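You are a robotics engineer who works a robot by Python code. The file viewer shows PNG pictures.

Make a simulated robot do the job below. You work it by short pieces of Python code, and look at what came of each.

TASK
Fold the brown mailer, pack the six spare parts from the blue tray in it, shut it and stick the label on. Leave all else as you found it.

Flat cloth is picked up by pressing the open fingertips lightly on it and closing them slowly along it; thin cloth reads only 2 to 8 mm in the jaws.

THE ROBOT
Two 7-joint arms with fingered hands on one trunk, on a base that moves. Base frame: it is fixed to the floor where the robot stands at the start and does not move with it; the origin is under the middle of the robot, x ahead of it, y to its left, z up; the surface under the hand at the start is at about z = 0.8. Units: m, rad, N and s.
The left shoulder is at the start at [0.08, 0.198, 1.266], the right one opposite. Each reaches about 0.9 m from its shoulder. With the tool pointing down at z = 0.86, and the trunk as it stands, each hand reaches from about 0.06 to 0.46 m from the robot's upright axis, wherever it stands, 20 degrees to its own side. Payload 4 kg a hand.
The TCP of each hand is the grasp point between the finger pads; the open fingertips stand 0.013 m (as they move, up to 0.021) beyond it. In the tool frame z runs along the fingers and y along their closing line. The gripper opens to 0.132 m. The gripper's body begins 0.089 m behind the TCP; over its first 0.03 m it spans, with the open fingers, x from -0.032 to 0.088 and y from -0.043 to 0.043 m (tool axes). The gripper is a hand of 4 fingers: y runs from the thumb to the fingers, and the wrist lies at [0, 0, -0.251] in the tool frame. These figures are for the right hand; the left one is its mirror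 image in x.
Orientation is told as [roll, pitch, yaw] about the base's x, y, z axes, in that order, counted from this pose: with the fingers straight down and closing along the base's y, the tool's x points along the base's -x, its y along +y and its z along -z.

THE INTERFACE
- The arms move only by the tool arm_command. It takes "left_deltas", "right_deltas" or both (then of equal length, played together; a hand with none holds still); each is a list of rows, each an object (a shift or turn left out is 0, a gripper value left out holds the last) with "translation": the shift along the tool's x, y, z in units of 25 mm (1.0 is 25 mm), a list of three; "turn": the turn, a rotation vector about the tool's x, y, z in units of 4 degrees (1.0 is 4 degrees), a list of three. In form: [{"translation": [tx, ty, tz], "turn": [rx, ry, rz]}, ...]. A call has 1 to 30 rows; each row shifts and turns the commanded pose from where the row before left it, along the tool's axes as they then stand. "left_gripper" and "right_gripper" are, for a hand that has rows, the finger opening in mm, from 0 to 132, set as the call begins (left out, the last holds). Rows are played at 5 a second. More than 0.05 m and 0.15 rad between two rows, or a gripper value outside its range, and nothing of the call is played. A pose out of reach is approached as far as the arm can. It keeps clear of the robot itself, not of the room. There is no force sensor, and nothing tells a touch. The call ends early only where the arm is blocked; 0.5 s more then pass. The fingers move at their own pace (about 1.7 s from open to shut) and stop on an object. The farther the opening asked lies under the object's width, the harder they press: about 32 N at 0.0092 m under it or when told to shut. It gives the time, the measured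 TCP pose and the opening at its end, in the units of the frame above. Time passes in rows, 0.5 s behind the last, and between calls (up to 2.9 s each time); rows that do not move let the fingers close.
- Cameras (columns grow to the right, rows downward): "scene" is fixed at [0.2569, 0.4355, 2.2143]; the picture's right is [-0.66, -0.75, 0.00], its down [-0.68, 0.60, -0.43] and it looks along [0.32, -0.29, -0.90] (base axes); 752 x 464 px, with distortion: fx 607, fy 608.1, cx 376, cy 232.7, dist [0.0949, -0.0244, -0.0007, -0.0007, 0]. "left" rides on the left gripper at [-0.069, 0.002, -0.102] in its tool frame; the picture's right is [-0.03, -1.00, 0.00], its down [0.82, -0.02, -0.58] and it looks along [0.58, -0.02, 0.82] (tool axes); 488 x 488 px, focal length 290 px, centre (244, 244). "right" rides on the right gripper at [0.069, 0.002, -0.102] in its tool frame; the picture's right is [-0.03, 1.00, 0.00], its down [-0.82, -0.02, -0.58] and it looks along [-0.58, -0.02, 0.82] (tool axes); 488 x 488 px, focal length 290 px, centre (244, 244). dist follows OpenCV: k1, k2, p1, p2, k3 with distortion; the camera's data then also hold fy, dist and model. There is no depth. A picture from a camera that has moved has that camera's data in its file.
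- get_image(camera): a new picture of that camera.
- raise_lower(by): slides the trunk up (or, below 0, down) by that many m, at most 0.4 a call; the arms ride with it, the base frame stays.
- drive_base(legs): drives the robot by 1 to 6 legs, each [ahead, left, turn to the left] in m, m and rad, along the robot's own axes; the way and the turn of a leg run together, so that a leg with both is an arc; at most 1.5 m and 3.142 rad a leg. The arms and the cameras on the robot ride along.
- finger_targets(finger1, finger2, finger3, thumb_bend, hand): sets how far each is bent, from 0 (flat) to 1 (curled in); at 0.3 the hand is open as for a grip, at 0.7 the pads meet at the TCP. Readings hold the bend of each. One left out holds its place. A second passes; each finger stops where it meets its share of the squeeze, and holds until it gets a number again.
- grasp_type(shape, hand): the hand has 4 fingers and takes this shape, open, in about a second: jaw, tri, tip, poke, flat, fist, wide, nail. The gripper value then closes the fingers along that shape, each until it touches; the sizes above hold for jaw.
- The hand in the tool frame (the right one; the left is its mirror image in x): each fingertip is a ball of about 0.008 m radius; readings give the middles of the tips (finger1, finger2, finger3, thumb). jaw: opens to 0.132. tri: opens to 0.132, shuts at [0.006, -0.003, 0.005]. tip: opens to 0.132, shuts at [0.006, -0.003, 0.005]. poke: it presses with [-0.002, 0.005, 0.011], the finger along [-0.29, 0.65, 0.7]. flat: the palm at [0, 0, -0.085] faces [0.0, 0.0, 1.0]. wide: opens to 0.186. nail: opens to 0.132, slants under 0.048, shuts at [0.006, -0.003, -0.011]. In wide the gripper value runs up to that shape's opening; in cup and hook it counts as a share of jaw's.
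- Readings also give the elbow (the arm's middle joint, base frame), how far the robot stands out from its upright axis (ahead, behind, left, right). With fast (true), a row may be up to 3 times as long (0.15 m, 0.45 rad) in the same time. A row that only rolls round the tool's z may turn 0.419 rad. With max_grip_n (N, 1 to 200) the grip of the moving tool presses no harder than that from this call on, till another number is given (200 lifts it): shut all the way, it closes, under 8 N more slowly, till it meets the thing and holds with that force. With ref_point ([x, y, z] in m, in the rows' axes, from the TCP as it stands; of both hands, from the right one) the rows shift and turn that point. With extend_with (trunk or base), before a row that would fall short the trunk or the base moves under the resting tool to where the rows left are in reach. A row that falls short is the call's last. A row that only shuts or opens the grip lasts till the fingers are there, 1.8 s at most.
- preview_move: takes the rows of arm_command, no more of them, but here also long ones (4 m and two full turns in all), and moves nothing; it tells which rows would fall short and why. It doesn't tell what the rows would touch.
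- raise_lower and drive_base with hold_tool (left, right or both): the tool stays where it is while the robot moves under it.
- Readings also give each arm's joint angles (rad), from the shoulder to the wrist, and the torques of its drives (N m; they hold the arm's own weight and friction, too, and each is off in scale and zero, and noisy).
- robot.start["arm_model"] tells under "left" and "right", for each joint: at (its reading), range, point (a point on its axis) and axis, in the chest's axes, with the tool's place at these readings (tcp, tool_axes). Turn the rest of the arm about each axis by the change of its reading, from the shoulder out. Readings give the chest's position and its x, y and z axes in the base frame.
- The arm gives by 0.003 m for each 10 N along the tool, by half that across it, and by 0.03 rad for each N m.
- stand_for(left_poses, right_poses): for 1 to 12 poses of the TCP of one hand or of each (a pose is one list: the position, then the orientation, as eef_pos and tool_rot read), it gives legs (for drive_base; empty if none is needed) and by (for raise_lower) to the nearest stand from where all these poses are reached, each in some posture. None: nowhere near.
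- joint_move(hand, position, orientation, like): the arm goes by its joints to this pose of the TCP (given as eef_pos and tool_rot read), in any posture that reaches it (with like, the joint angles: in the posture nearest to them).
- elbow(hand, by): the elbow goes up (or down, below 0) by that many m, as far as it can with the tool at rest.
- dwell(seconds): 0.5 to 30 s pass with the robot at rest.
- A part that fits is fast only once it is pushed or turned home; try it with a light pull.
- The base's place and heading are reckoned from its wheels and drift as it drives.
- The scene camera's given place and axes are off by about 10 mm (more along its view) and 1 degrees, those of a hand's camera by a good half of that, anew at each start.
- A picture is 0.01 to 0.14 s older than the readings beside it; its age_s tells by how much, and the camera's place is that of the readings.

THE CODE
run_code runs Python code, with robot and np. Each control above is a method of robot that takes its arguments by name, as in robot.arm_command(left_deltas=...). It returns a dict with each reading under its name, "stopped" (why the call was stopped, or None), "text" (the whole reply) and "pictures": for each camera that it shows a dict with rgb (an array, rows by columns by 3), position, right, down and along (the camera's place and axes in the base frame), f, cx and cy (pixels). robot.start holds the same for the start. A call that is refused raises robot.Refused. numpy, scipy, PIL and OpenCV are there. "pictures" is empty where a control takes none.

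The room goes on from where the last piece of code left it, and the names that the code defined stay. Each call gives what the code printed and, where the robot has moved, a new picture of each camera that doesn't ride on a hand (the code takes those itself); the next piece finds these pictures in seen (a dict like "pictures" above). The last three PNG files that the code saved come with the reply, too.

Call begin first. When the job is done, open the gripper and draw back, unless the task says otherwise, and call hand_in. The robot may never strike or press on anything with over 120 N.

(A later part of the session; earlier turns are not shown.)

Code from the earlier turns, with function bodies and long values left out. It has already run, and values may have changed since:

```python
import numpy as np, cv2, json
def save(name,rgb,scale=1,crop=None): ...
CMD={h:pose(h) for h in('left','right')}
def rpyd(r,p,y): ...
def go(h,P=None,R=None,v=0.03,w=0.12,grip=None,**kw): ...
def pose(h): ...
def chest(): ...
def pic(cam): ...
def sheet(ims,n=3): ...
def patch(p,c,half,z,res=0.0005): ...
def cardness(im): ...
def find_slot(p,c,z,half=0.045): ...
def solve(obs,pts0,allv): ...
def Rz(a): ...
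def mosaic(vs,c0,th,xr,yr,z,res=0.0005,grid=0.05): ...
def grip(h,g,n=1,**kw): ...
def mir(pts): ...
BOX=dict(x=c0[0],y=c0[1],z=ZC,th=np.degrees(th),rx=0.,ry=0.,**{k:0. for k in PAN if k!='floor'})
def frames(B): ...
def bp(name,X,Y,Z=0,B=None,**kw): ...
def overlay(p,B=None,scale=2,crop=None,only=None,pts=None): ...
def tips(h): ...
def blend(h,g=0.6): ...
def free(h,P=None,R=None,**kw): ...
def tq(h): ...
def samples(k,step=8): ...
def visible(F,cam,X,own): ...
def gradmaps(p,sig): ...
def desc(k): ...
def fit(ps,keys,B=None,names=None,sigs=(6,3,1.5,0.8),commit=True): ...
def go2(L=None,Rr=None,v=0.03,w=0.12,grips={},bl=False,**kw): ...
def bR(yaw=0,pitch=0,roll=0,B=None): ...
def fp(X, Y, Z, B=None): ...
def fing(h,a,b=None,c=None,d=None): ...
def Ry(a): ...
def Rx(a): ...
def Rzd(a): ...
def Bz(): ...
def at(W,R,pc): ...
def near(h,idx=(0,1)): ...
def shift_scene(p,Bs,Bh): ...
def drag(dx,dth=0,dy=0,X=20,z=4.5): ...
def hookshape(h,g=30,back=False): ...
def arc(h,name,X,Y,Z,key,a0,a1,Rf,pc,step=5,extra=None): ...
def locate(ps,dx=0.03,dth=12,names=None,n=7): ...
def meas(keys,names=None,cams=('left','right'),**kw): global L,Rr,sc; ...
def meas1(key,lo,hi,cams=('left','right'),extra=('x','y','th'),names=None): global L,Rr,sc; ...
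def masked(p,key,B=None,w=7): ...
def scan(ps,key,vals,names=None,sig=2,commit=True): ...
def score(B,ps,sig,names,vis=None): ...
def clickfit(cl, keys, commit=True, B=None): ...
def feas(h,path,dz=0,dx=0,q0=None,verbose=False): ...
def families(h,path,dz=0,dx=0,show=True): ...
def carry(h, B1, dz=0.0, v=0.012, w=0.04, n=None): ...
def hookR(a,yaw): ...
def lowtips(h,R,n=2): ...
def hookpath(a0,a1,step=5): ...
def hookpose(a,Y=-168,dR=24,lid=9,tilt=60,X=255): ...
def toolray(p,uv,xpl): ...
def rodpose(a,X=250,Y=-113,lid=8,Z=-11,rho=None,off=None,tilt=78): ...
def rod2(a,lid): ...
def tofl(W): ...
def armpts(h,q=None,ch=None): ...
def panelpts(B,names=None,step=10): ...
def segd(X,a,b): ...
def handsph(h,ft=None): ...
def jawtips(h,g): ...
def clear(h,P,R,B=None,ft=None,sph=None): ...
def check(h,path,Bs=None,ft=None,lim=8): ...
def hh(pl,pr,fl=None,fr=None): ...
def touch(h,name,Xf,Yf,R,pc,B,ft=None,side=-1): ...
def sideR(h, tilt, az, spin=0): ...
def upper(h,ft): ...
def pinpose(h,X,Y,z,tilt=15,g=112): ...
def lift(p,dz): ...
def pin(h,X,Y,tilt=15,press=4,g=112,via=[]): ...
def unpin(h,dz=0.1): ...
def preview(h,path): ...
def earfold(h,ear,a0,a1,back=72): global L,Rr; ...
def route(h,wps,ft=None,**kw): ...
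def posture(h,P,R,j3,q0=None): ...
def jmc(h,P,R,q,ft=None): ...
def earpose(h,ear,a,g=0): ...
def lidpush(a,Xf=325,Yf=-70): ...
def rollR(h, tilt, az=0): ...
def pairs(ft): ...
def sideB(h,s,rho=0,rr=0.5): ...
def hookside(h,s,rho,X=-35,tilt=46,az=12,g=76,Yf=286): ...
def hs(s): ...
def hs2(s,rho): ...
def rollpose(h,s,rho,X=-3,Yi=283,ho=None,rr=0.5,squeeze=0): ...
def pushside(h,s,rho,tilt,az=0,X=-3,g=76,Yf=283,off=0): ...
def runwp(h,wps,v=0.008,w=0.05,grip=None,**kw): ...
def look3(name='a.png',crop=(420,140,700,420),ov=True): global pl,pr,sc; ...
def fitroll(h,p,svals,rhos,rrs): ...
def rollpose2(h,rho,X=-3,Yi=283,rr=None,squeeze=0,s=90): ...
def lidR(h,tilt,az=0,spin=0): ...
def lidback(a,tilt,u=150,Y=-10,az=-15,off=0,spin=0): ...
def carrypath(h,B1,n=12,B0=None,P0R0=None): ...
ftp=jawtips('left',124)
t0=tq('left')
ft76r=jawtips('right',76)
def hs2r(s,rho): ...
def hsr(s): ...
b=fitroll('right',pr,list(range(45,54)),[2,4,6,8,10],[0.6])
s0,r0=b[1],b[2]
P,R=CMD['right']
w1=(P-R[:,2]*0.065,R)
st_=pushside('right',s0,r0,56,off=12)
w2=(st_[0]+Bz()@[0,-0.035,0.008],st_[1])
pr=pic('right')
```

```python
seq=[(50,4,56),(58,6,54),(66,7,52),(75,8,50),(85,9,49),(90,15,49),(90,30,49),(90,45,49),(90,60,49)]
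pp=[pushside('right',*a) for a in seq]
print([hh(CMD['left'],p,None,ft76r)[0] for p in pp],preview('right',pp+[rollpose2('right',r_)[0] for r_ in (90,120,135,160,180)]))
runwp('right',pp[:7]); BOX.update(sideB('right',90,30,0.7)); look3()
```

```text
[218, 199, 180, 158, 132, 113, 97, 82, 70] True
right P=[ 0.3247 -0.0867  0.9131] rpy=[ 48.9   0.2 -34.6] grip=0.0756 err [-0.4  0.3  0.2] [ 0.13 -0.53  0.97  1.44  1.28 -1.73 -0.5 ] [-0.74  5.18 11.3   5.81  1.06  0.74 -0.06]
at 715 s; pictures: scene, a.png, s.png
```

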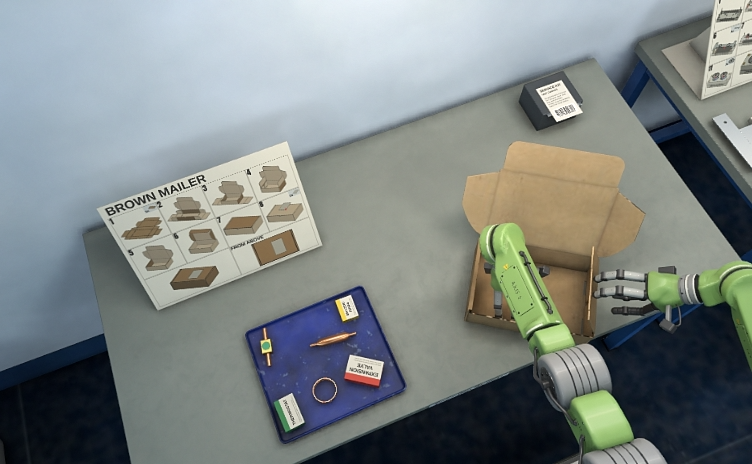

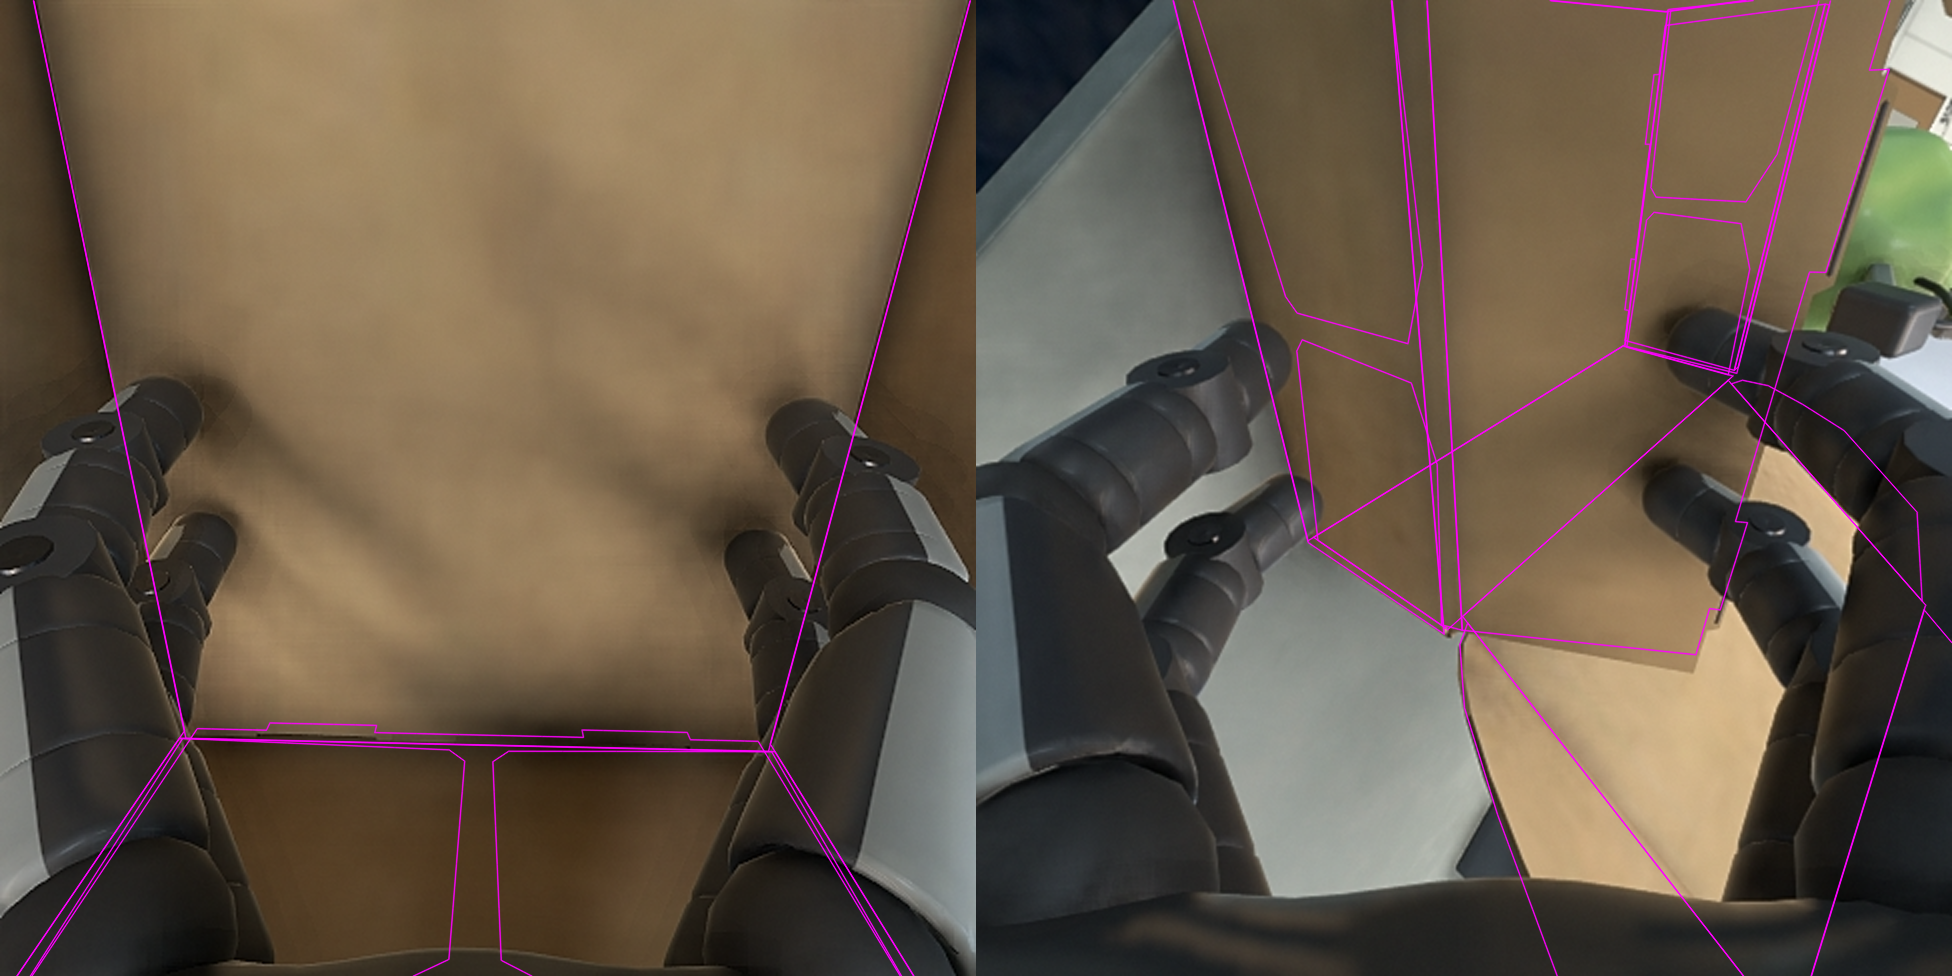

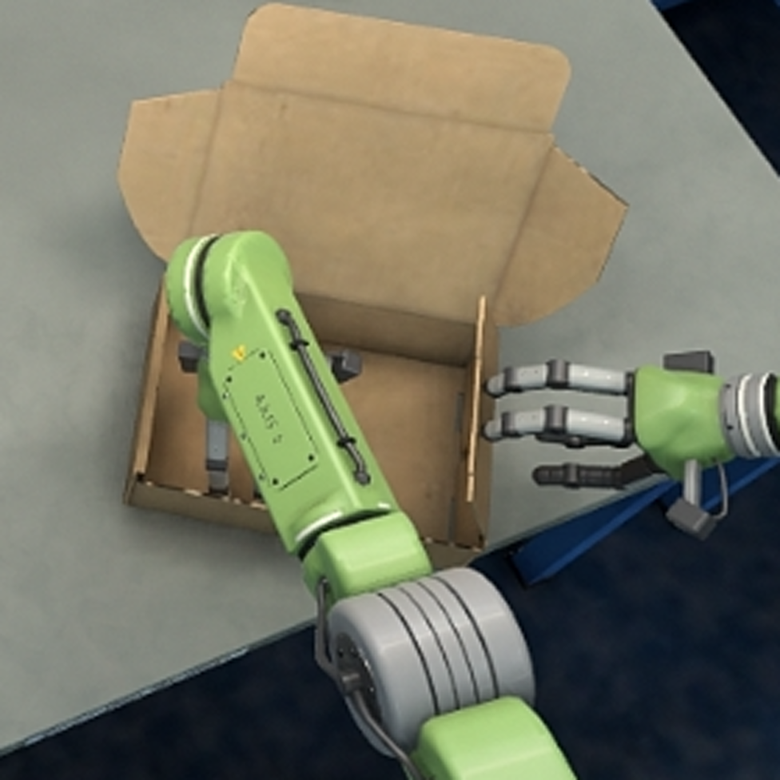

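```python
BOX.update(x=0.4155,y=0.0358,th=-34.5)
runwp('right',[pushside('right',90,r_,49) for r_ in (45,60)])
for rho in (75,90,100,110,120,128,135):
    wp,g,t,B=rollpose2('right',rho); runwp('right',[wp],grip=g if abs(g-76)>3.2 else None,v=0.008,w=0.07)
BOX.update(B); look3(); print(tofl(tips('right')).round(0), tq('left')-t0)
```

```text
right P=[ 0.3438 -0.0635  0.895 ] rpy=[ 49.3   0.3 -34.7] grip=0.0773 err [0.3 0.3 0.3] [ 0.05 -0.46  0.91  1.37  1.21 -1.61 -0.53] [-1.35  5.99 11.12  4.98  0.91  0.36  0.05]
right P=[ 0.3464 -0.0577  0.8871] rpy=[ 37.2   0.2 -34.8] grip=0.0766 err [-0.6  0.9 -0.2] [-0.05 -0.39  0.98  1.29  1.05 -1.76 -0.31] [-1.55  6.1  11.04  5.29  0.7   0.21  0.03]
right P=[ 0.3493 -0.0552  0.8802] rpy=[ 27.    0.1 -34.6] grip=0.0727 err [0.4 0.6 1.2] [-0.14 -0.31  1.02  1.18  0.96 -1.9  -0.17] [-0.41  7.21 11.49  4.77  0.4  -0.05 -0.02]
right P=[ 0.349  -0.0552  0.8729] rpy=[ 20.7   0.1 -34.8] grip=0.0675 err [-0.5 -0.3 -0.4] [-0.18 -0.23  1.01  1.12  0.91 -1.99 -0.08] [-0.99  8.67 12.6   5.14  0.42  0.09  0.07]
right P=[ 0.3481 -0.0554  0.8659] rpy=[ 14.    0.3 -34.6] grip=0.0518 err [-1.5 -0.6 -1.6] [-0.23 -0.16  1.02  1.02  0.88 -2.08  0.  ] [-1.15  9.55 13.19  5.4   0.78  0.35 -0.01]
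right P=[ 0.3492 -0.0539  0.862 ] rpy=[  7.5   0.1 -34.8] grip=0.0589 err [0.  1.4 0.2] [-0.27 -0.08  1.01  0.92  0.84 -2.16  0.08] [-0.68  9.02 12.25  5.19  0.34 -0.12 -0.03]
right P=[ 0.3478 -0.0544  0.8582] rpy=[  1.4  -0.1 -34.7] grip=0.0551 err [-0.7  1.9  0.4] [-0.31 -0.    0.99  0.81  0.81 -2.23  0.14] [-0.54  9.45 12.37  4.77  0.19 -0.14 -0.06]
right P=[ 0.3491 -0.0561  0.8529] rpy=[ -0.2   0.1 -34.6] grip=0.0474 err [1.6 1.7 0.7] [-0.32  0.02  0.97  0.78  0.8  -2.23  0.14] [-0.59 10.08 12.59  4.62  0.28 -0.26  0.09]
[[ -21.  -83.   46.]
 [  15.  -83.   45.]
 [  15. -143.   47.]
 [ -21. -144.   46.]] [  0.5  -11.05  -6.49  -4.63  -0.41   0.12  -0.13]
at 725 s; pictures: scene, a.png, s.png
```

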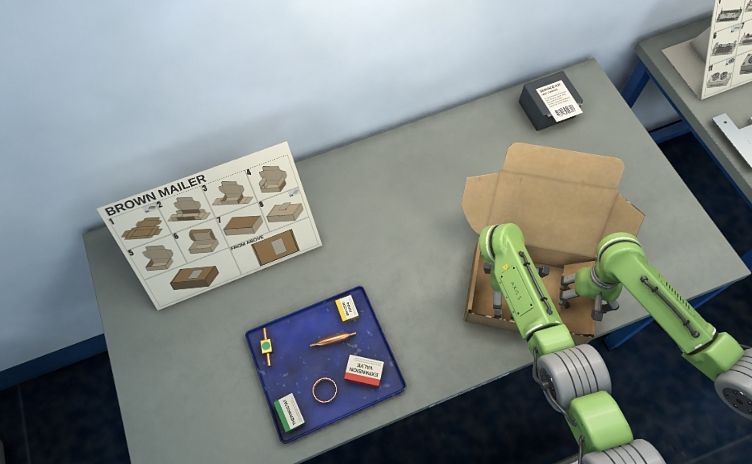

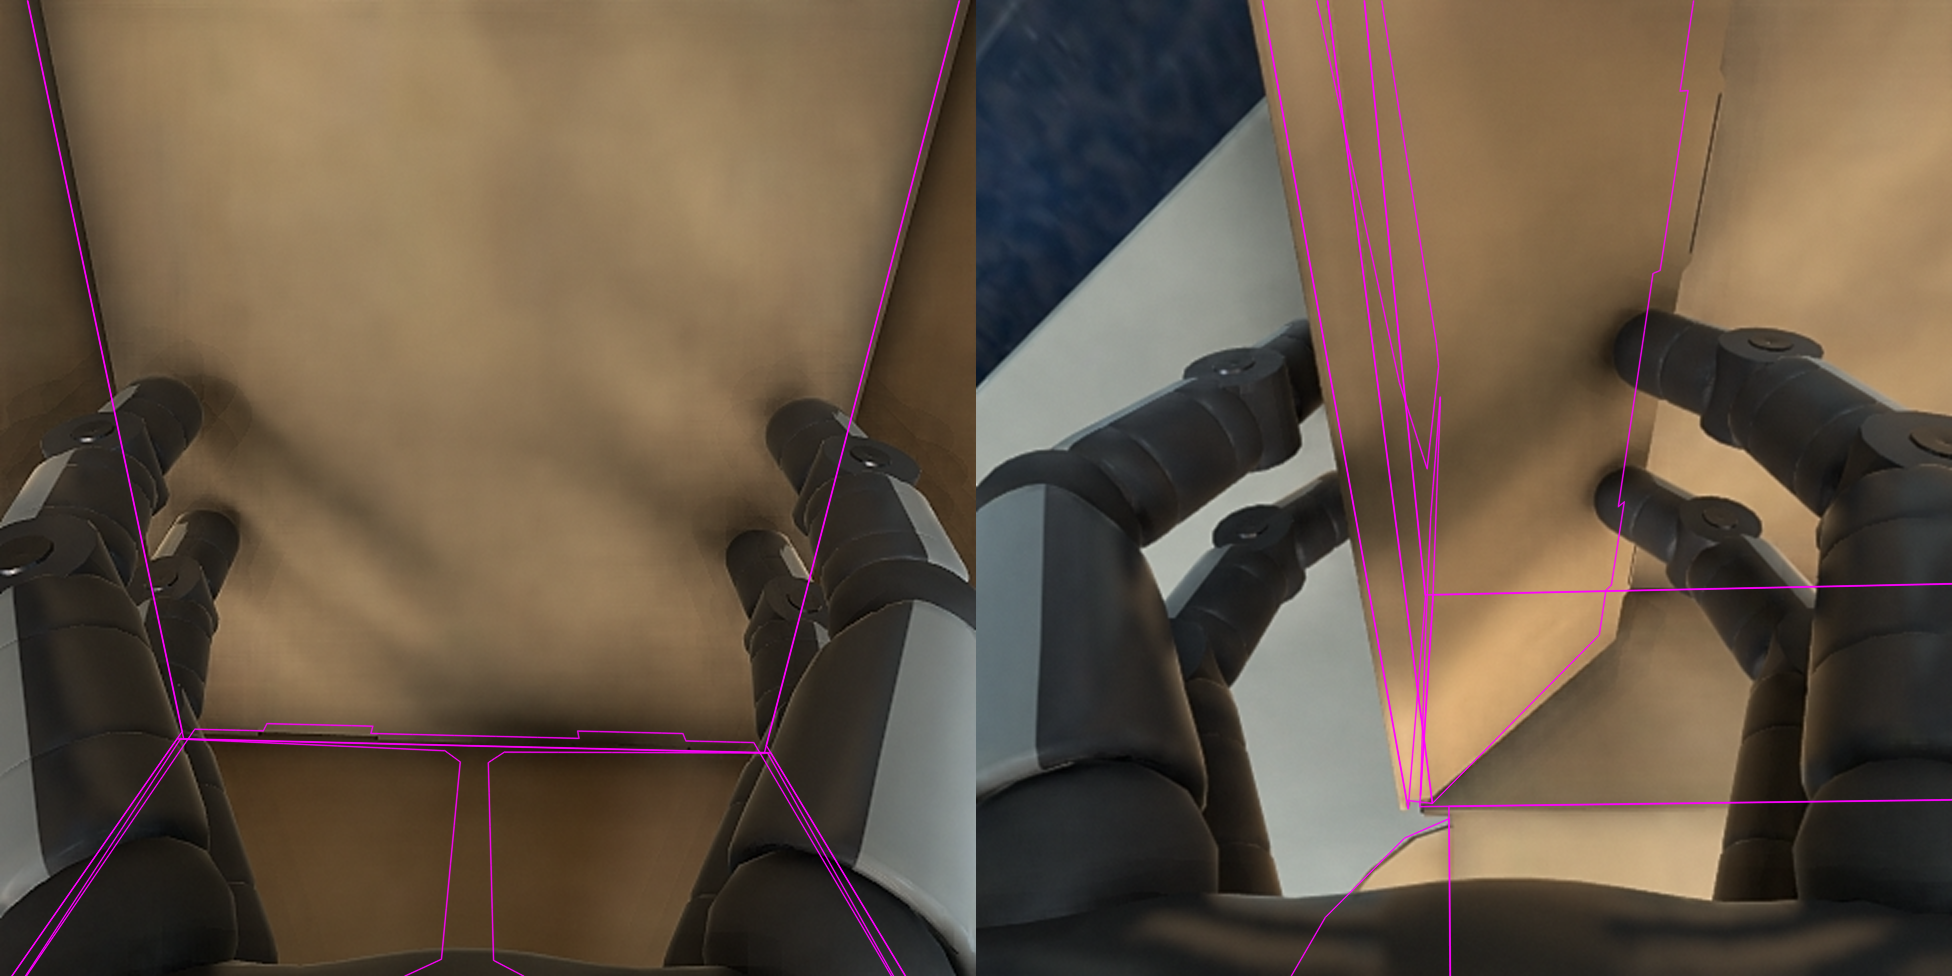

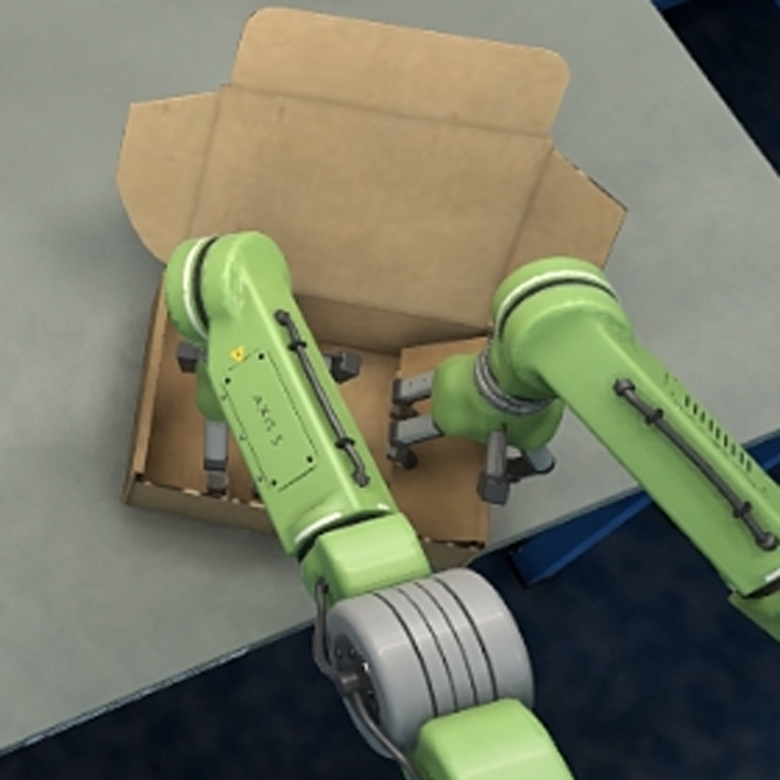

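```python
d=Bz()@[0,0.002,0]; BOX.update(x=BOX['x']+d[0],y=BOX['y']+d[1])
for rho in (143,150,158,165):
    wp,g,t,B=rollpose2('right',rho,Yi=281); runwp('right',[wp,wp],grip=g,v=0.005,w=0.07)
print(tofl(tips('right')).round(1))
R=rollR('right',0)
runwp('right',[(fp(-3,-129.5,32),R)]*3,grip=20,v=0.005,max_grip_n=35); print(tofl(tips('right')).round(1))
runwp('right',[(fp(-3,-132,32),R)]*4,grip=12,v=0.005); print(tofl(tips('right')).round(1))
runwp('right',[(fp(-3,-133,32),R)]*8,grip=0,v=0.005); print(tofl(tips('right')).round(1))
BOX.update(sideB('right',90,180)); BOX.update(eFR=90,eBR=90); look3()
```

```text
right P=[ 0.3468 -0.0589  0.8481] rpy=[ -0.5  -0.1 -34.7] grip=0.0423 err [-0.  -0.1  1. ] [-0.32  0.02  0.96  0.79  0.79 -2.22  0.14] [-1.39 11.13 11.97  4.33  0.54  0.36  0.03]
right P=[ 0.344  -0.061   0.8413] rpy=[ -0.5   0.1 -34.7] grip=0.0370 err [-1.4 -0.1 -0.8] [-0.31  0.01  0.96  0.8   0.78 -2.21  0.12] [-1.49 11.41 12.28  4.73  0.6   0.47 -0.05]
right P=[ 0.3425 -0.065   0.8363] rpy=[ -0.5   0.1 -34.7] grip=0.0297 err [-1.  -1.4 -0.9] [-0.3   0.    0.95  0.8   0.77 -2.2   0.11] [-1.74 12.36 13.55  5.64  0.61  0.74 -0.05]
right P=[ 0.343  -0.065   0.8361] rpy=[ -0.2   0.  -34.7] grip=0.0293 err [1.3 1.1 2.4] [-0.3  -0.01  0.95  0.82  0.77 -2.19  0.1 ] [-1.79  8.49 10.42  3.86  0.62  0.32  0.01]
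[[ -20.8 -109.5   30.8]
 [  15.5 -109.    30.5]
 [  15.2 -143.9   31.3]
 [ -22.  -144.1   31.7]]
right P=[ 0.3386 -0.0672  0.8327] rpy=[ -0.3   0.1 -34.8] grip=0.0239 err [-2.2  0.4 -1.3] [-0.3  -0.02  0.95  0.82  0.77 -2.19  0.1 ] [-2.41 11.56 13.19  5.04  1.24  0.71  0.06]
[[ -22.2 -123.1   31.3]
 [  13.2 -123.1   31.9]
 [  11.8 -142.    31.2]
 [ -24.  -142.2   30.3]]
right P=[ 0.3383 -0.0676  0.8327] rpy=[ -0.3   0.1 -34.7] grip=0.0230 err [-1.   2.  -1.3] [-0.3  -0.02  0.95  0.82  0.77 -2.19  0.1 ] [-1.41 11.11 13.23  5.24  0.73  0.41 -0.01]
[[ -22.5 -122.8   30.5]
 [  11.6 -123.    31. ]
 [  13.5 -142.    29.6]
 [ -24.3 -141.7   30.4]]
right P=[ 0.3394 -0.0684  0.8335] rpy=[ -0.2   0.1 -34.7] grip=0.0230 err [ 0.5  2.  -0.5] [-0.3  -0.03  0.96  0.83  0.77 -2.19  0.1 ] [-1.77 11.4  14.04  5.84  0.64 -0.13  0.  ]
[[ -22.1 -122.1   31.5]
 [  14.3 -121.9   31.1]
 [  13.5 -140.7   31.1]
 [ -23.  -141.8   31.2]]
at 733 s; pictures: scene, a.png, s.png
```

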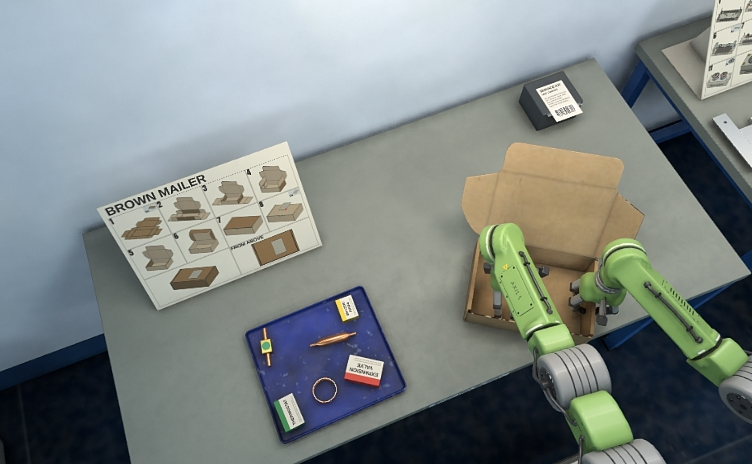

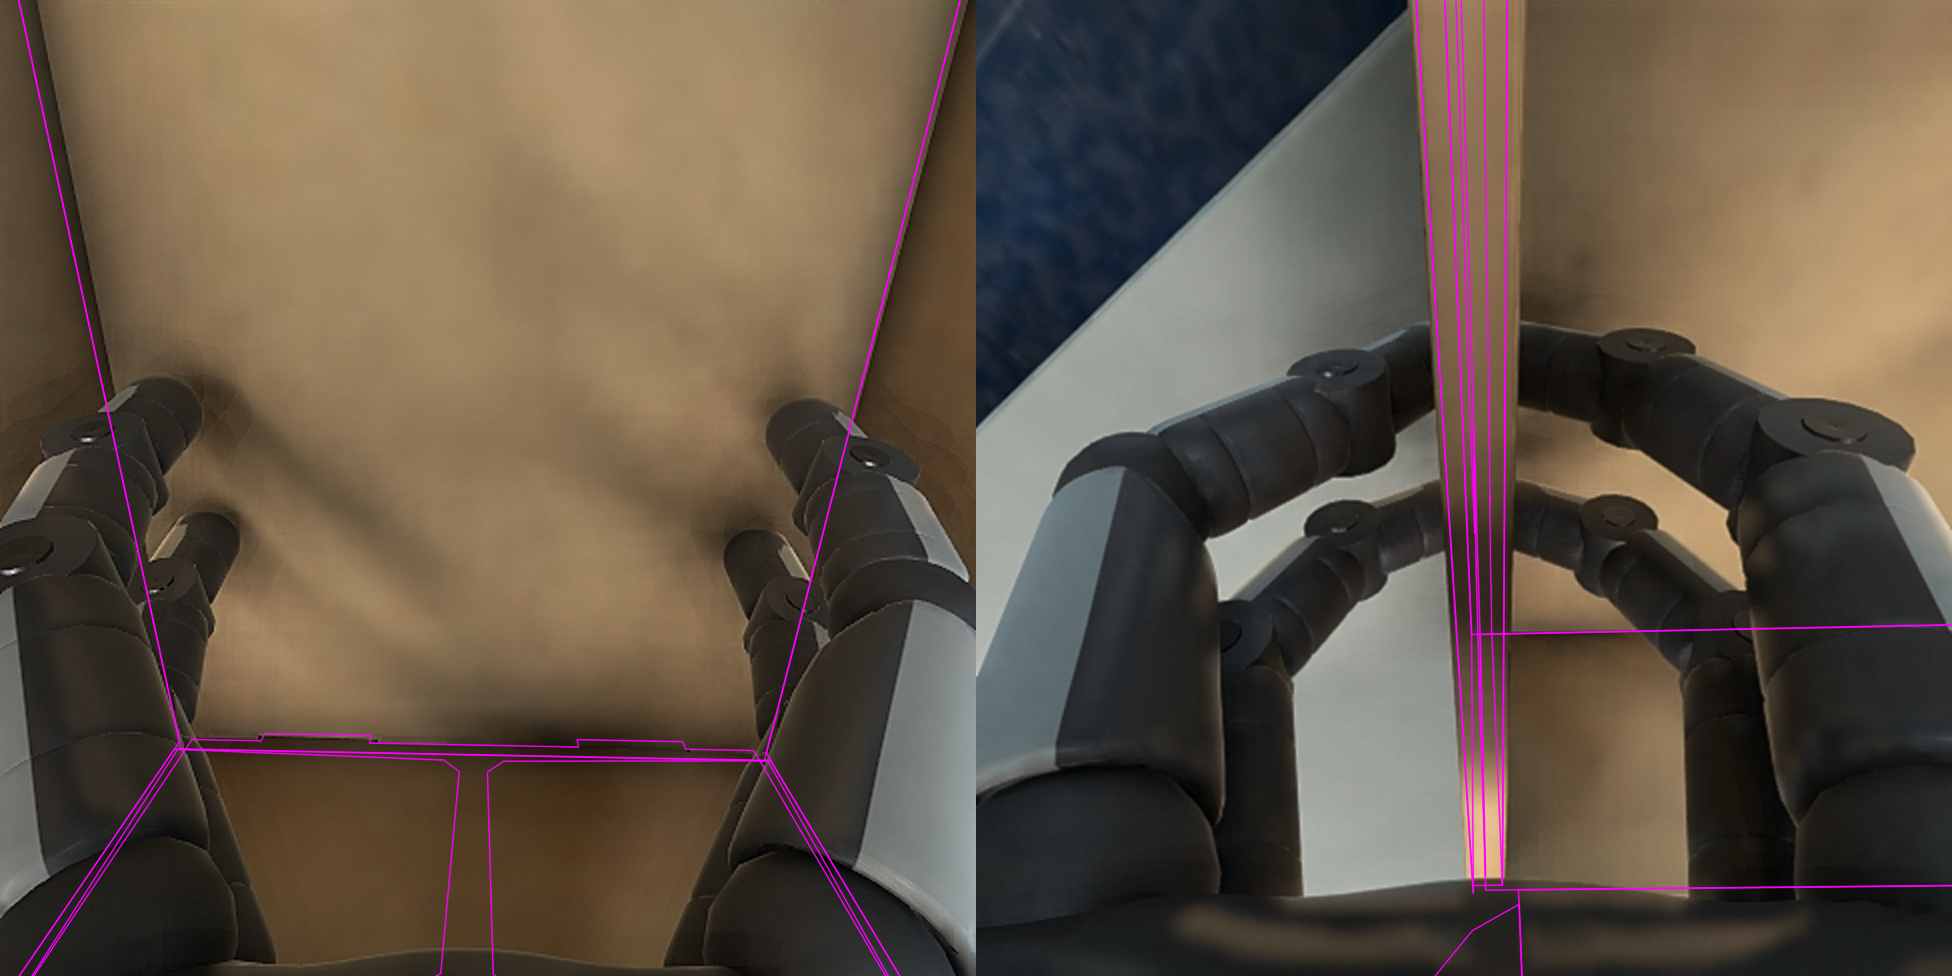

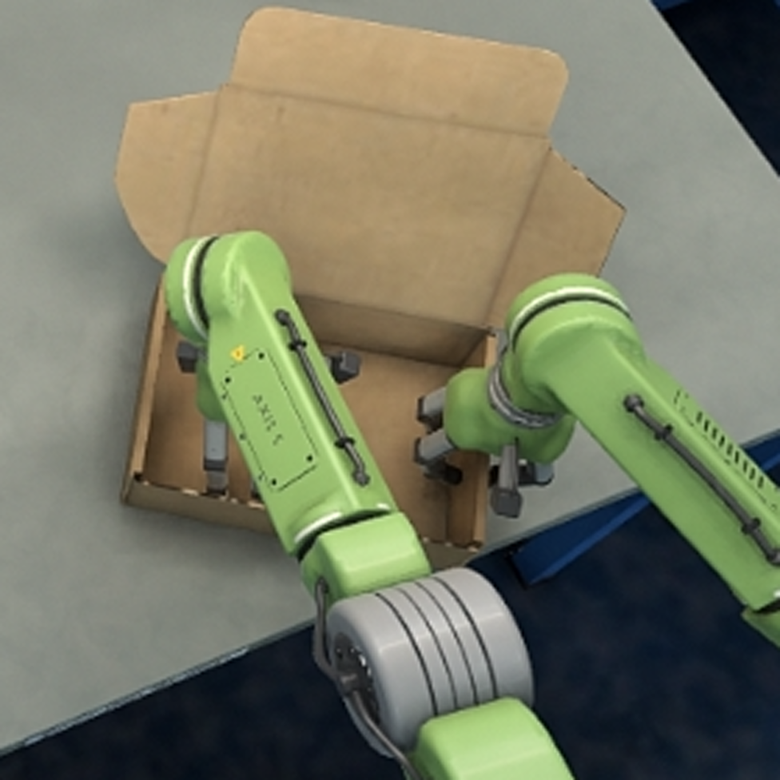

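```python
runwp('right',[(fp(-3,-133,32),R)]*6,grip=70,v=0.005)
unpin('left',0.12)
look3(ov=False)
```

```text
right P=[ 0.3383 -0.0689  0.8338] rpy=[ -0.1   0.1 -34.5] grip=0.0690 err [-0.6  1.5 -0.2] [-0.3  -0.03  0.96  0.83  0.77 -2.19  0.1 ] [-0.7  10.74 13.54  5.57  0.27 -0.1   0.02]
left P=[0.4366 0.0754 0.8259] rpy=[   0.2  -15.  -124.5] grip=0.1223 err [-0.2  0.4 -0.6]
left P=[0.4362 0.0752 0.9325] rpy=[   0.2  -15.1 -124.5] grip=0.1229 err [-0.6  0.2  1. ]
at 739 s; pictures: scene, a.png, s.png
```

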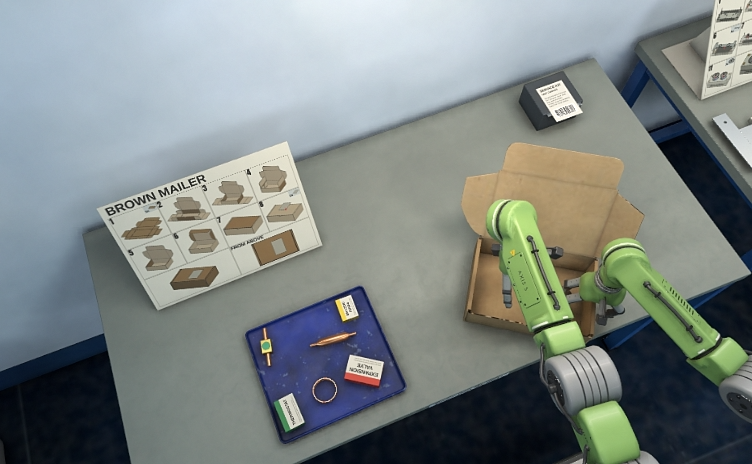

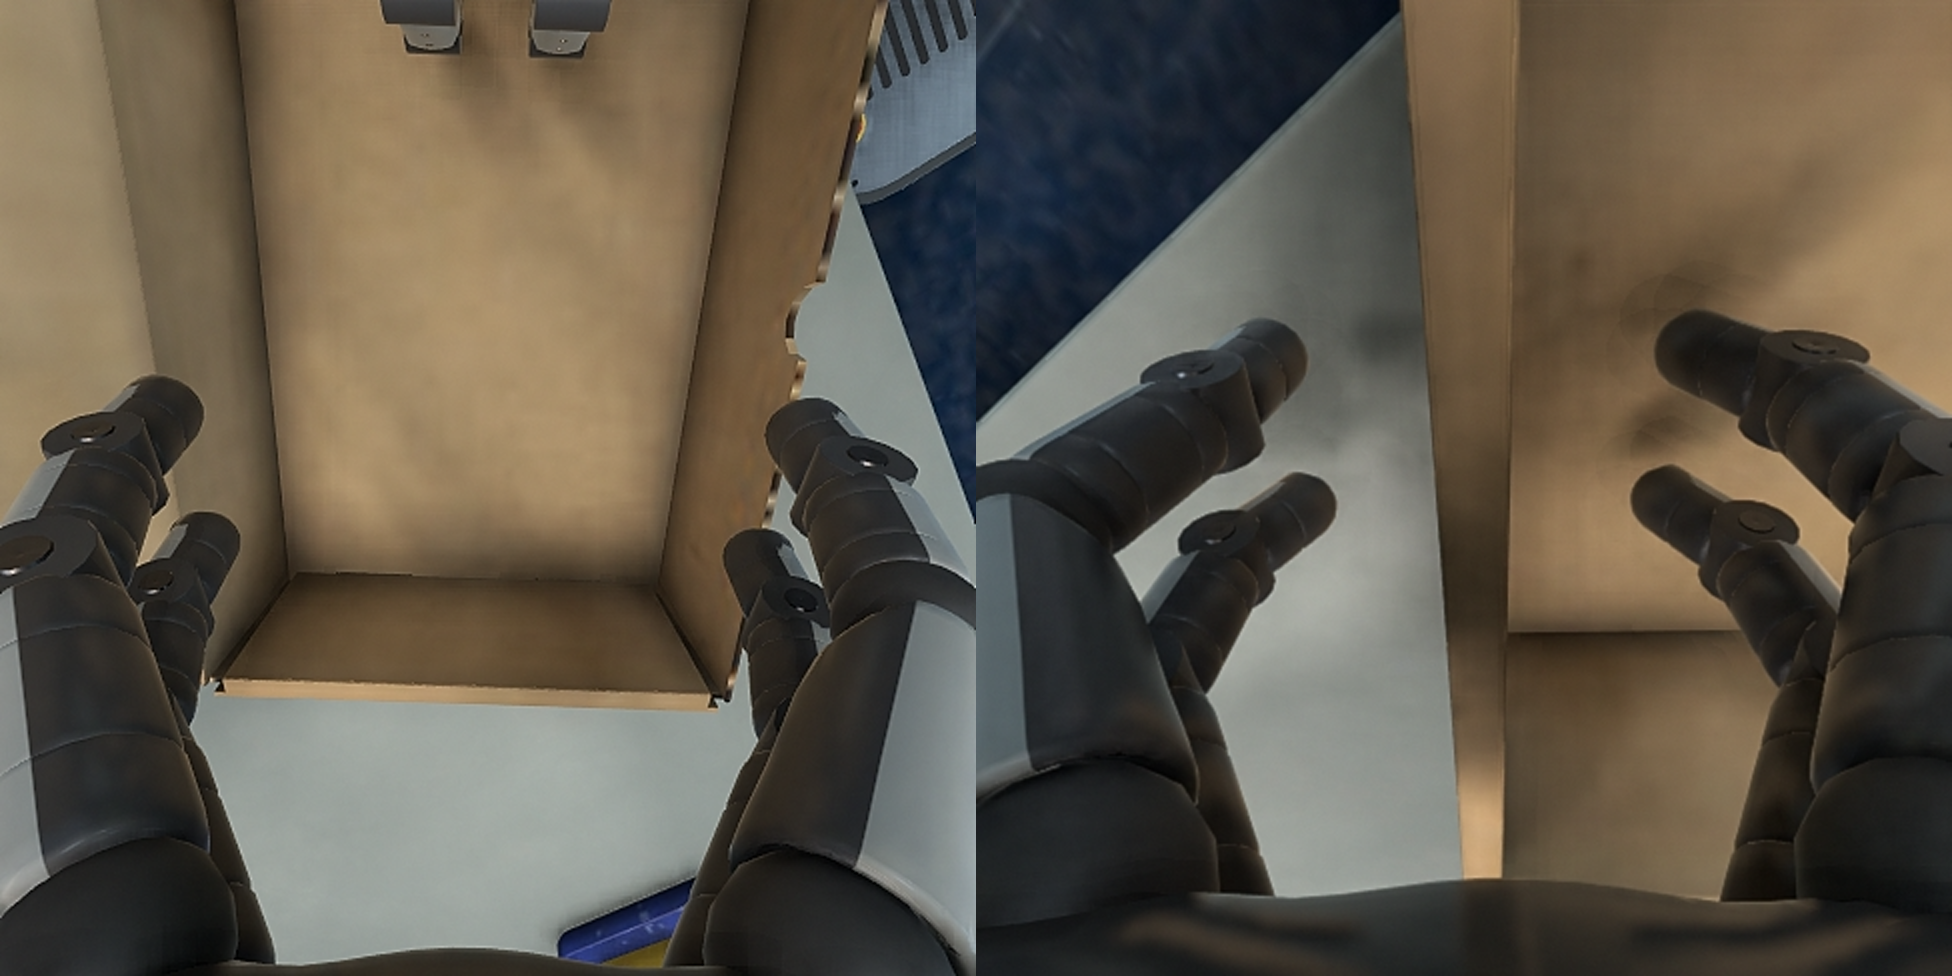

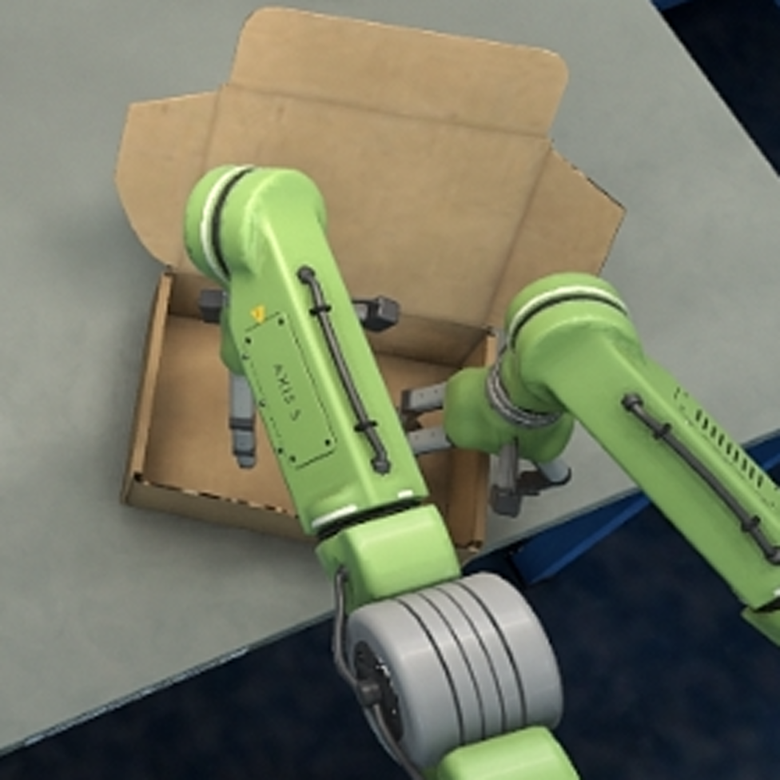

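```python
R=rollR('right',0); runwp('right',[(fp(-3,-132.5,33),R)]*12,grip=0,v=0.005,max_grip_n=30); print(tofl(tips('right')).round(1))
pl=pic('left'); fit([pl],['x','y','th','front','back'],names=['floor','front','back','rL','iL'],sigs=(2,1.2,0.8),commit=False)
Rl=Rzd(-125)@Ry(-20)@rpyd(0,0,0)
wl=[(CMD['left'][0]+[-0.03,0.02,0.06],CMD['left'][1]),(np.array([0.33,0.27,1.0]),Rzd(10)@Ry(-25)@rpyd(0,0,-150))]
ok=route('left',wl,ftp)
B1={**BOX,'x':0.42,'y':0.05,'th':0}
pa=carrypath('right',B1,8); print(feas('right',pa)[0],preview('right',pa))
print(check('left',[CMD['left']]*8,[{**BOX,**{k:BOX[k]+u*(B1[k]-BOX[k]) for k in('x','y','th')}} for u in np.linspace(0,1,8)],ftp,60))
```

```text
right P=[ 0.3396 -0.0688  0.8354] rpy=[ -0.2   0.2 -34.5] grip=0.0083 err [0.5 1.3 0.4] [-0.3  -0.04  0.97  0.83  0.77 -2.19  0.09] [-0.62 10.96 13.45  5.79  0.26 -0.25  0.04]
[[ -21.6 -122.3   29.7]
 [  14.9 -121.8   29.3]
 [  15.3 -141.    28.8]
 [ -22.9 -140.4   29.3]]
fit {'x': 0.4179, 'y': 0.0428, 'th': -35.5, 'front': 87.3, 'back': 85.7} 71.5
  clearance left 10 {}
left P=[0.3311 0.2698 0.9991] rpy=[  12.8   21.7 -137.5] grip=0.1229 err [ 1.1 -0.2 -0.9] [ 0.17 -0.57  1.4   1.36  0.76 -2.18 -0.28]
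0.00020050664572406155 True
  clearance left 8 {}
{}
at 745 s; pictures: scene
```

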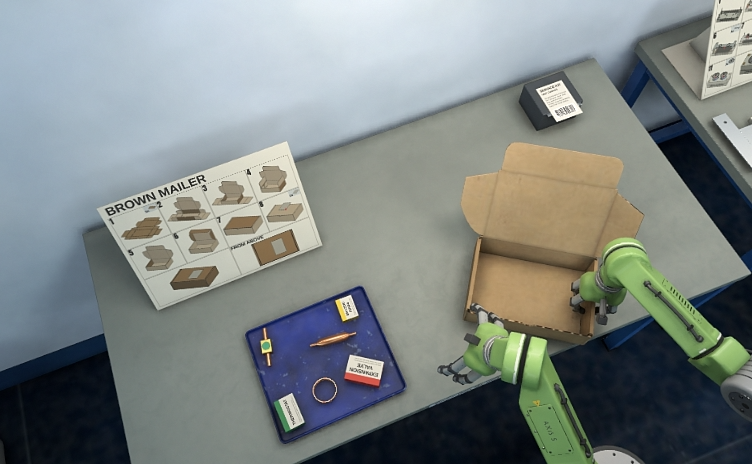

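```python
BOX.update(x=0.4172,y=0.0392,th=-34.8)
B1={**BOX,'x':0.42,'y':0.09,'th':0}
pa=carrypath('right',B1,8); print(preview('right',pa), check('left',[CMD['left']]*8,[{**BOX,**{k:BOX[k]+u*(B1[k]-BOX[k]) for k in('x','y','th')}} for u in np.linspace(0,1,8)],ftp,60))
go('right',CMD['right'][0]+[0,0,0.0005],v=0.005)
carry('right',B1,w=0.04)
go('right',CMD['right'][0]-[0,0,0.001],v=0.005)
grip('right',70,5,max_grip_n=200)
free('right',CMD['right'][0]+[0,0,0.09])
look3(crop=(380,140,660,420))
```

```text
clearance left 8 {}
True {}
right P=[ 0.3386 -0.0684  0.8342] rpy=[ -0.2  -0.1 -34.7] grip=0.0083 err [-0.5  1.7 -1.3]
right P=[ 0.4164 -0.043   0.8354] rpy=[-0.4  0.1  0.3] grip=0.0083
right P=[ 0.4178 -0.0427  0.8334] rpy=[-0.3  0.1  0.2] grip=0.0083 err [-0.5  1.6 -1.1]
right P=[ 0.417  -0.0423  0.9236] rpy=[-0.3 -0.1  0.4] grip=0.0691 err [-1.2  1.9 -0.9]
at 753 s; pictures: scene, a.png, s.png
```

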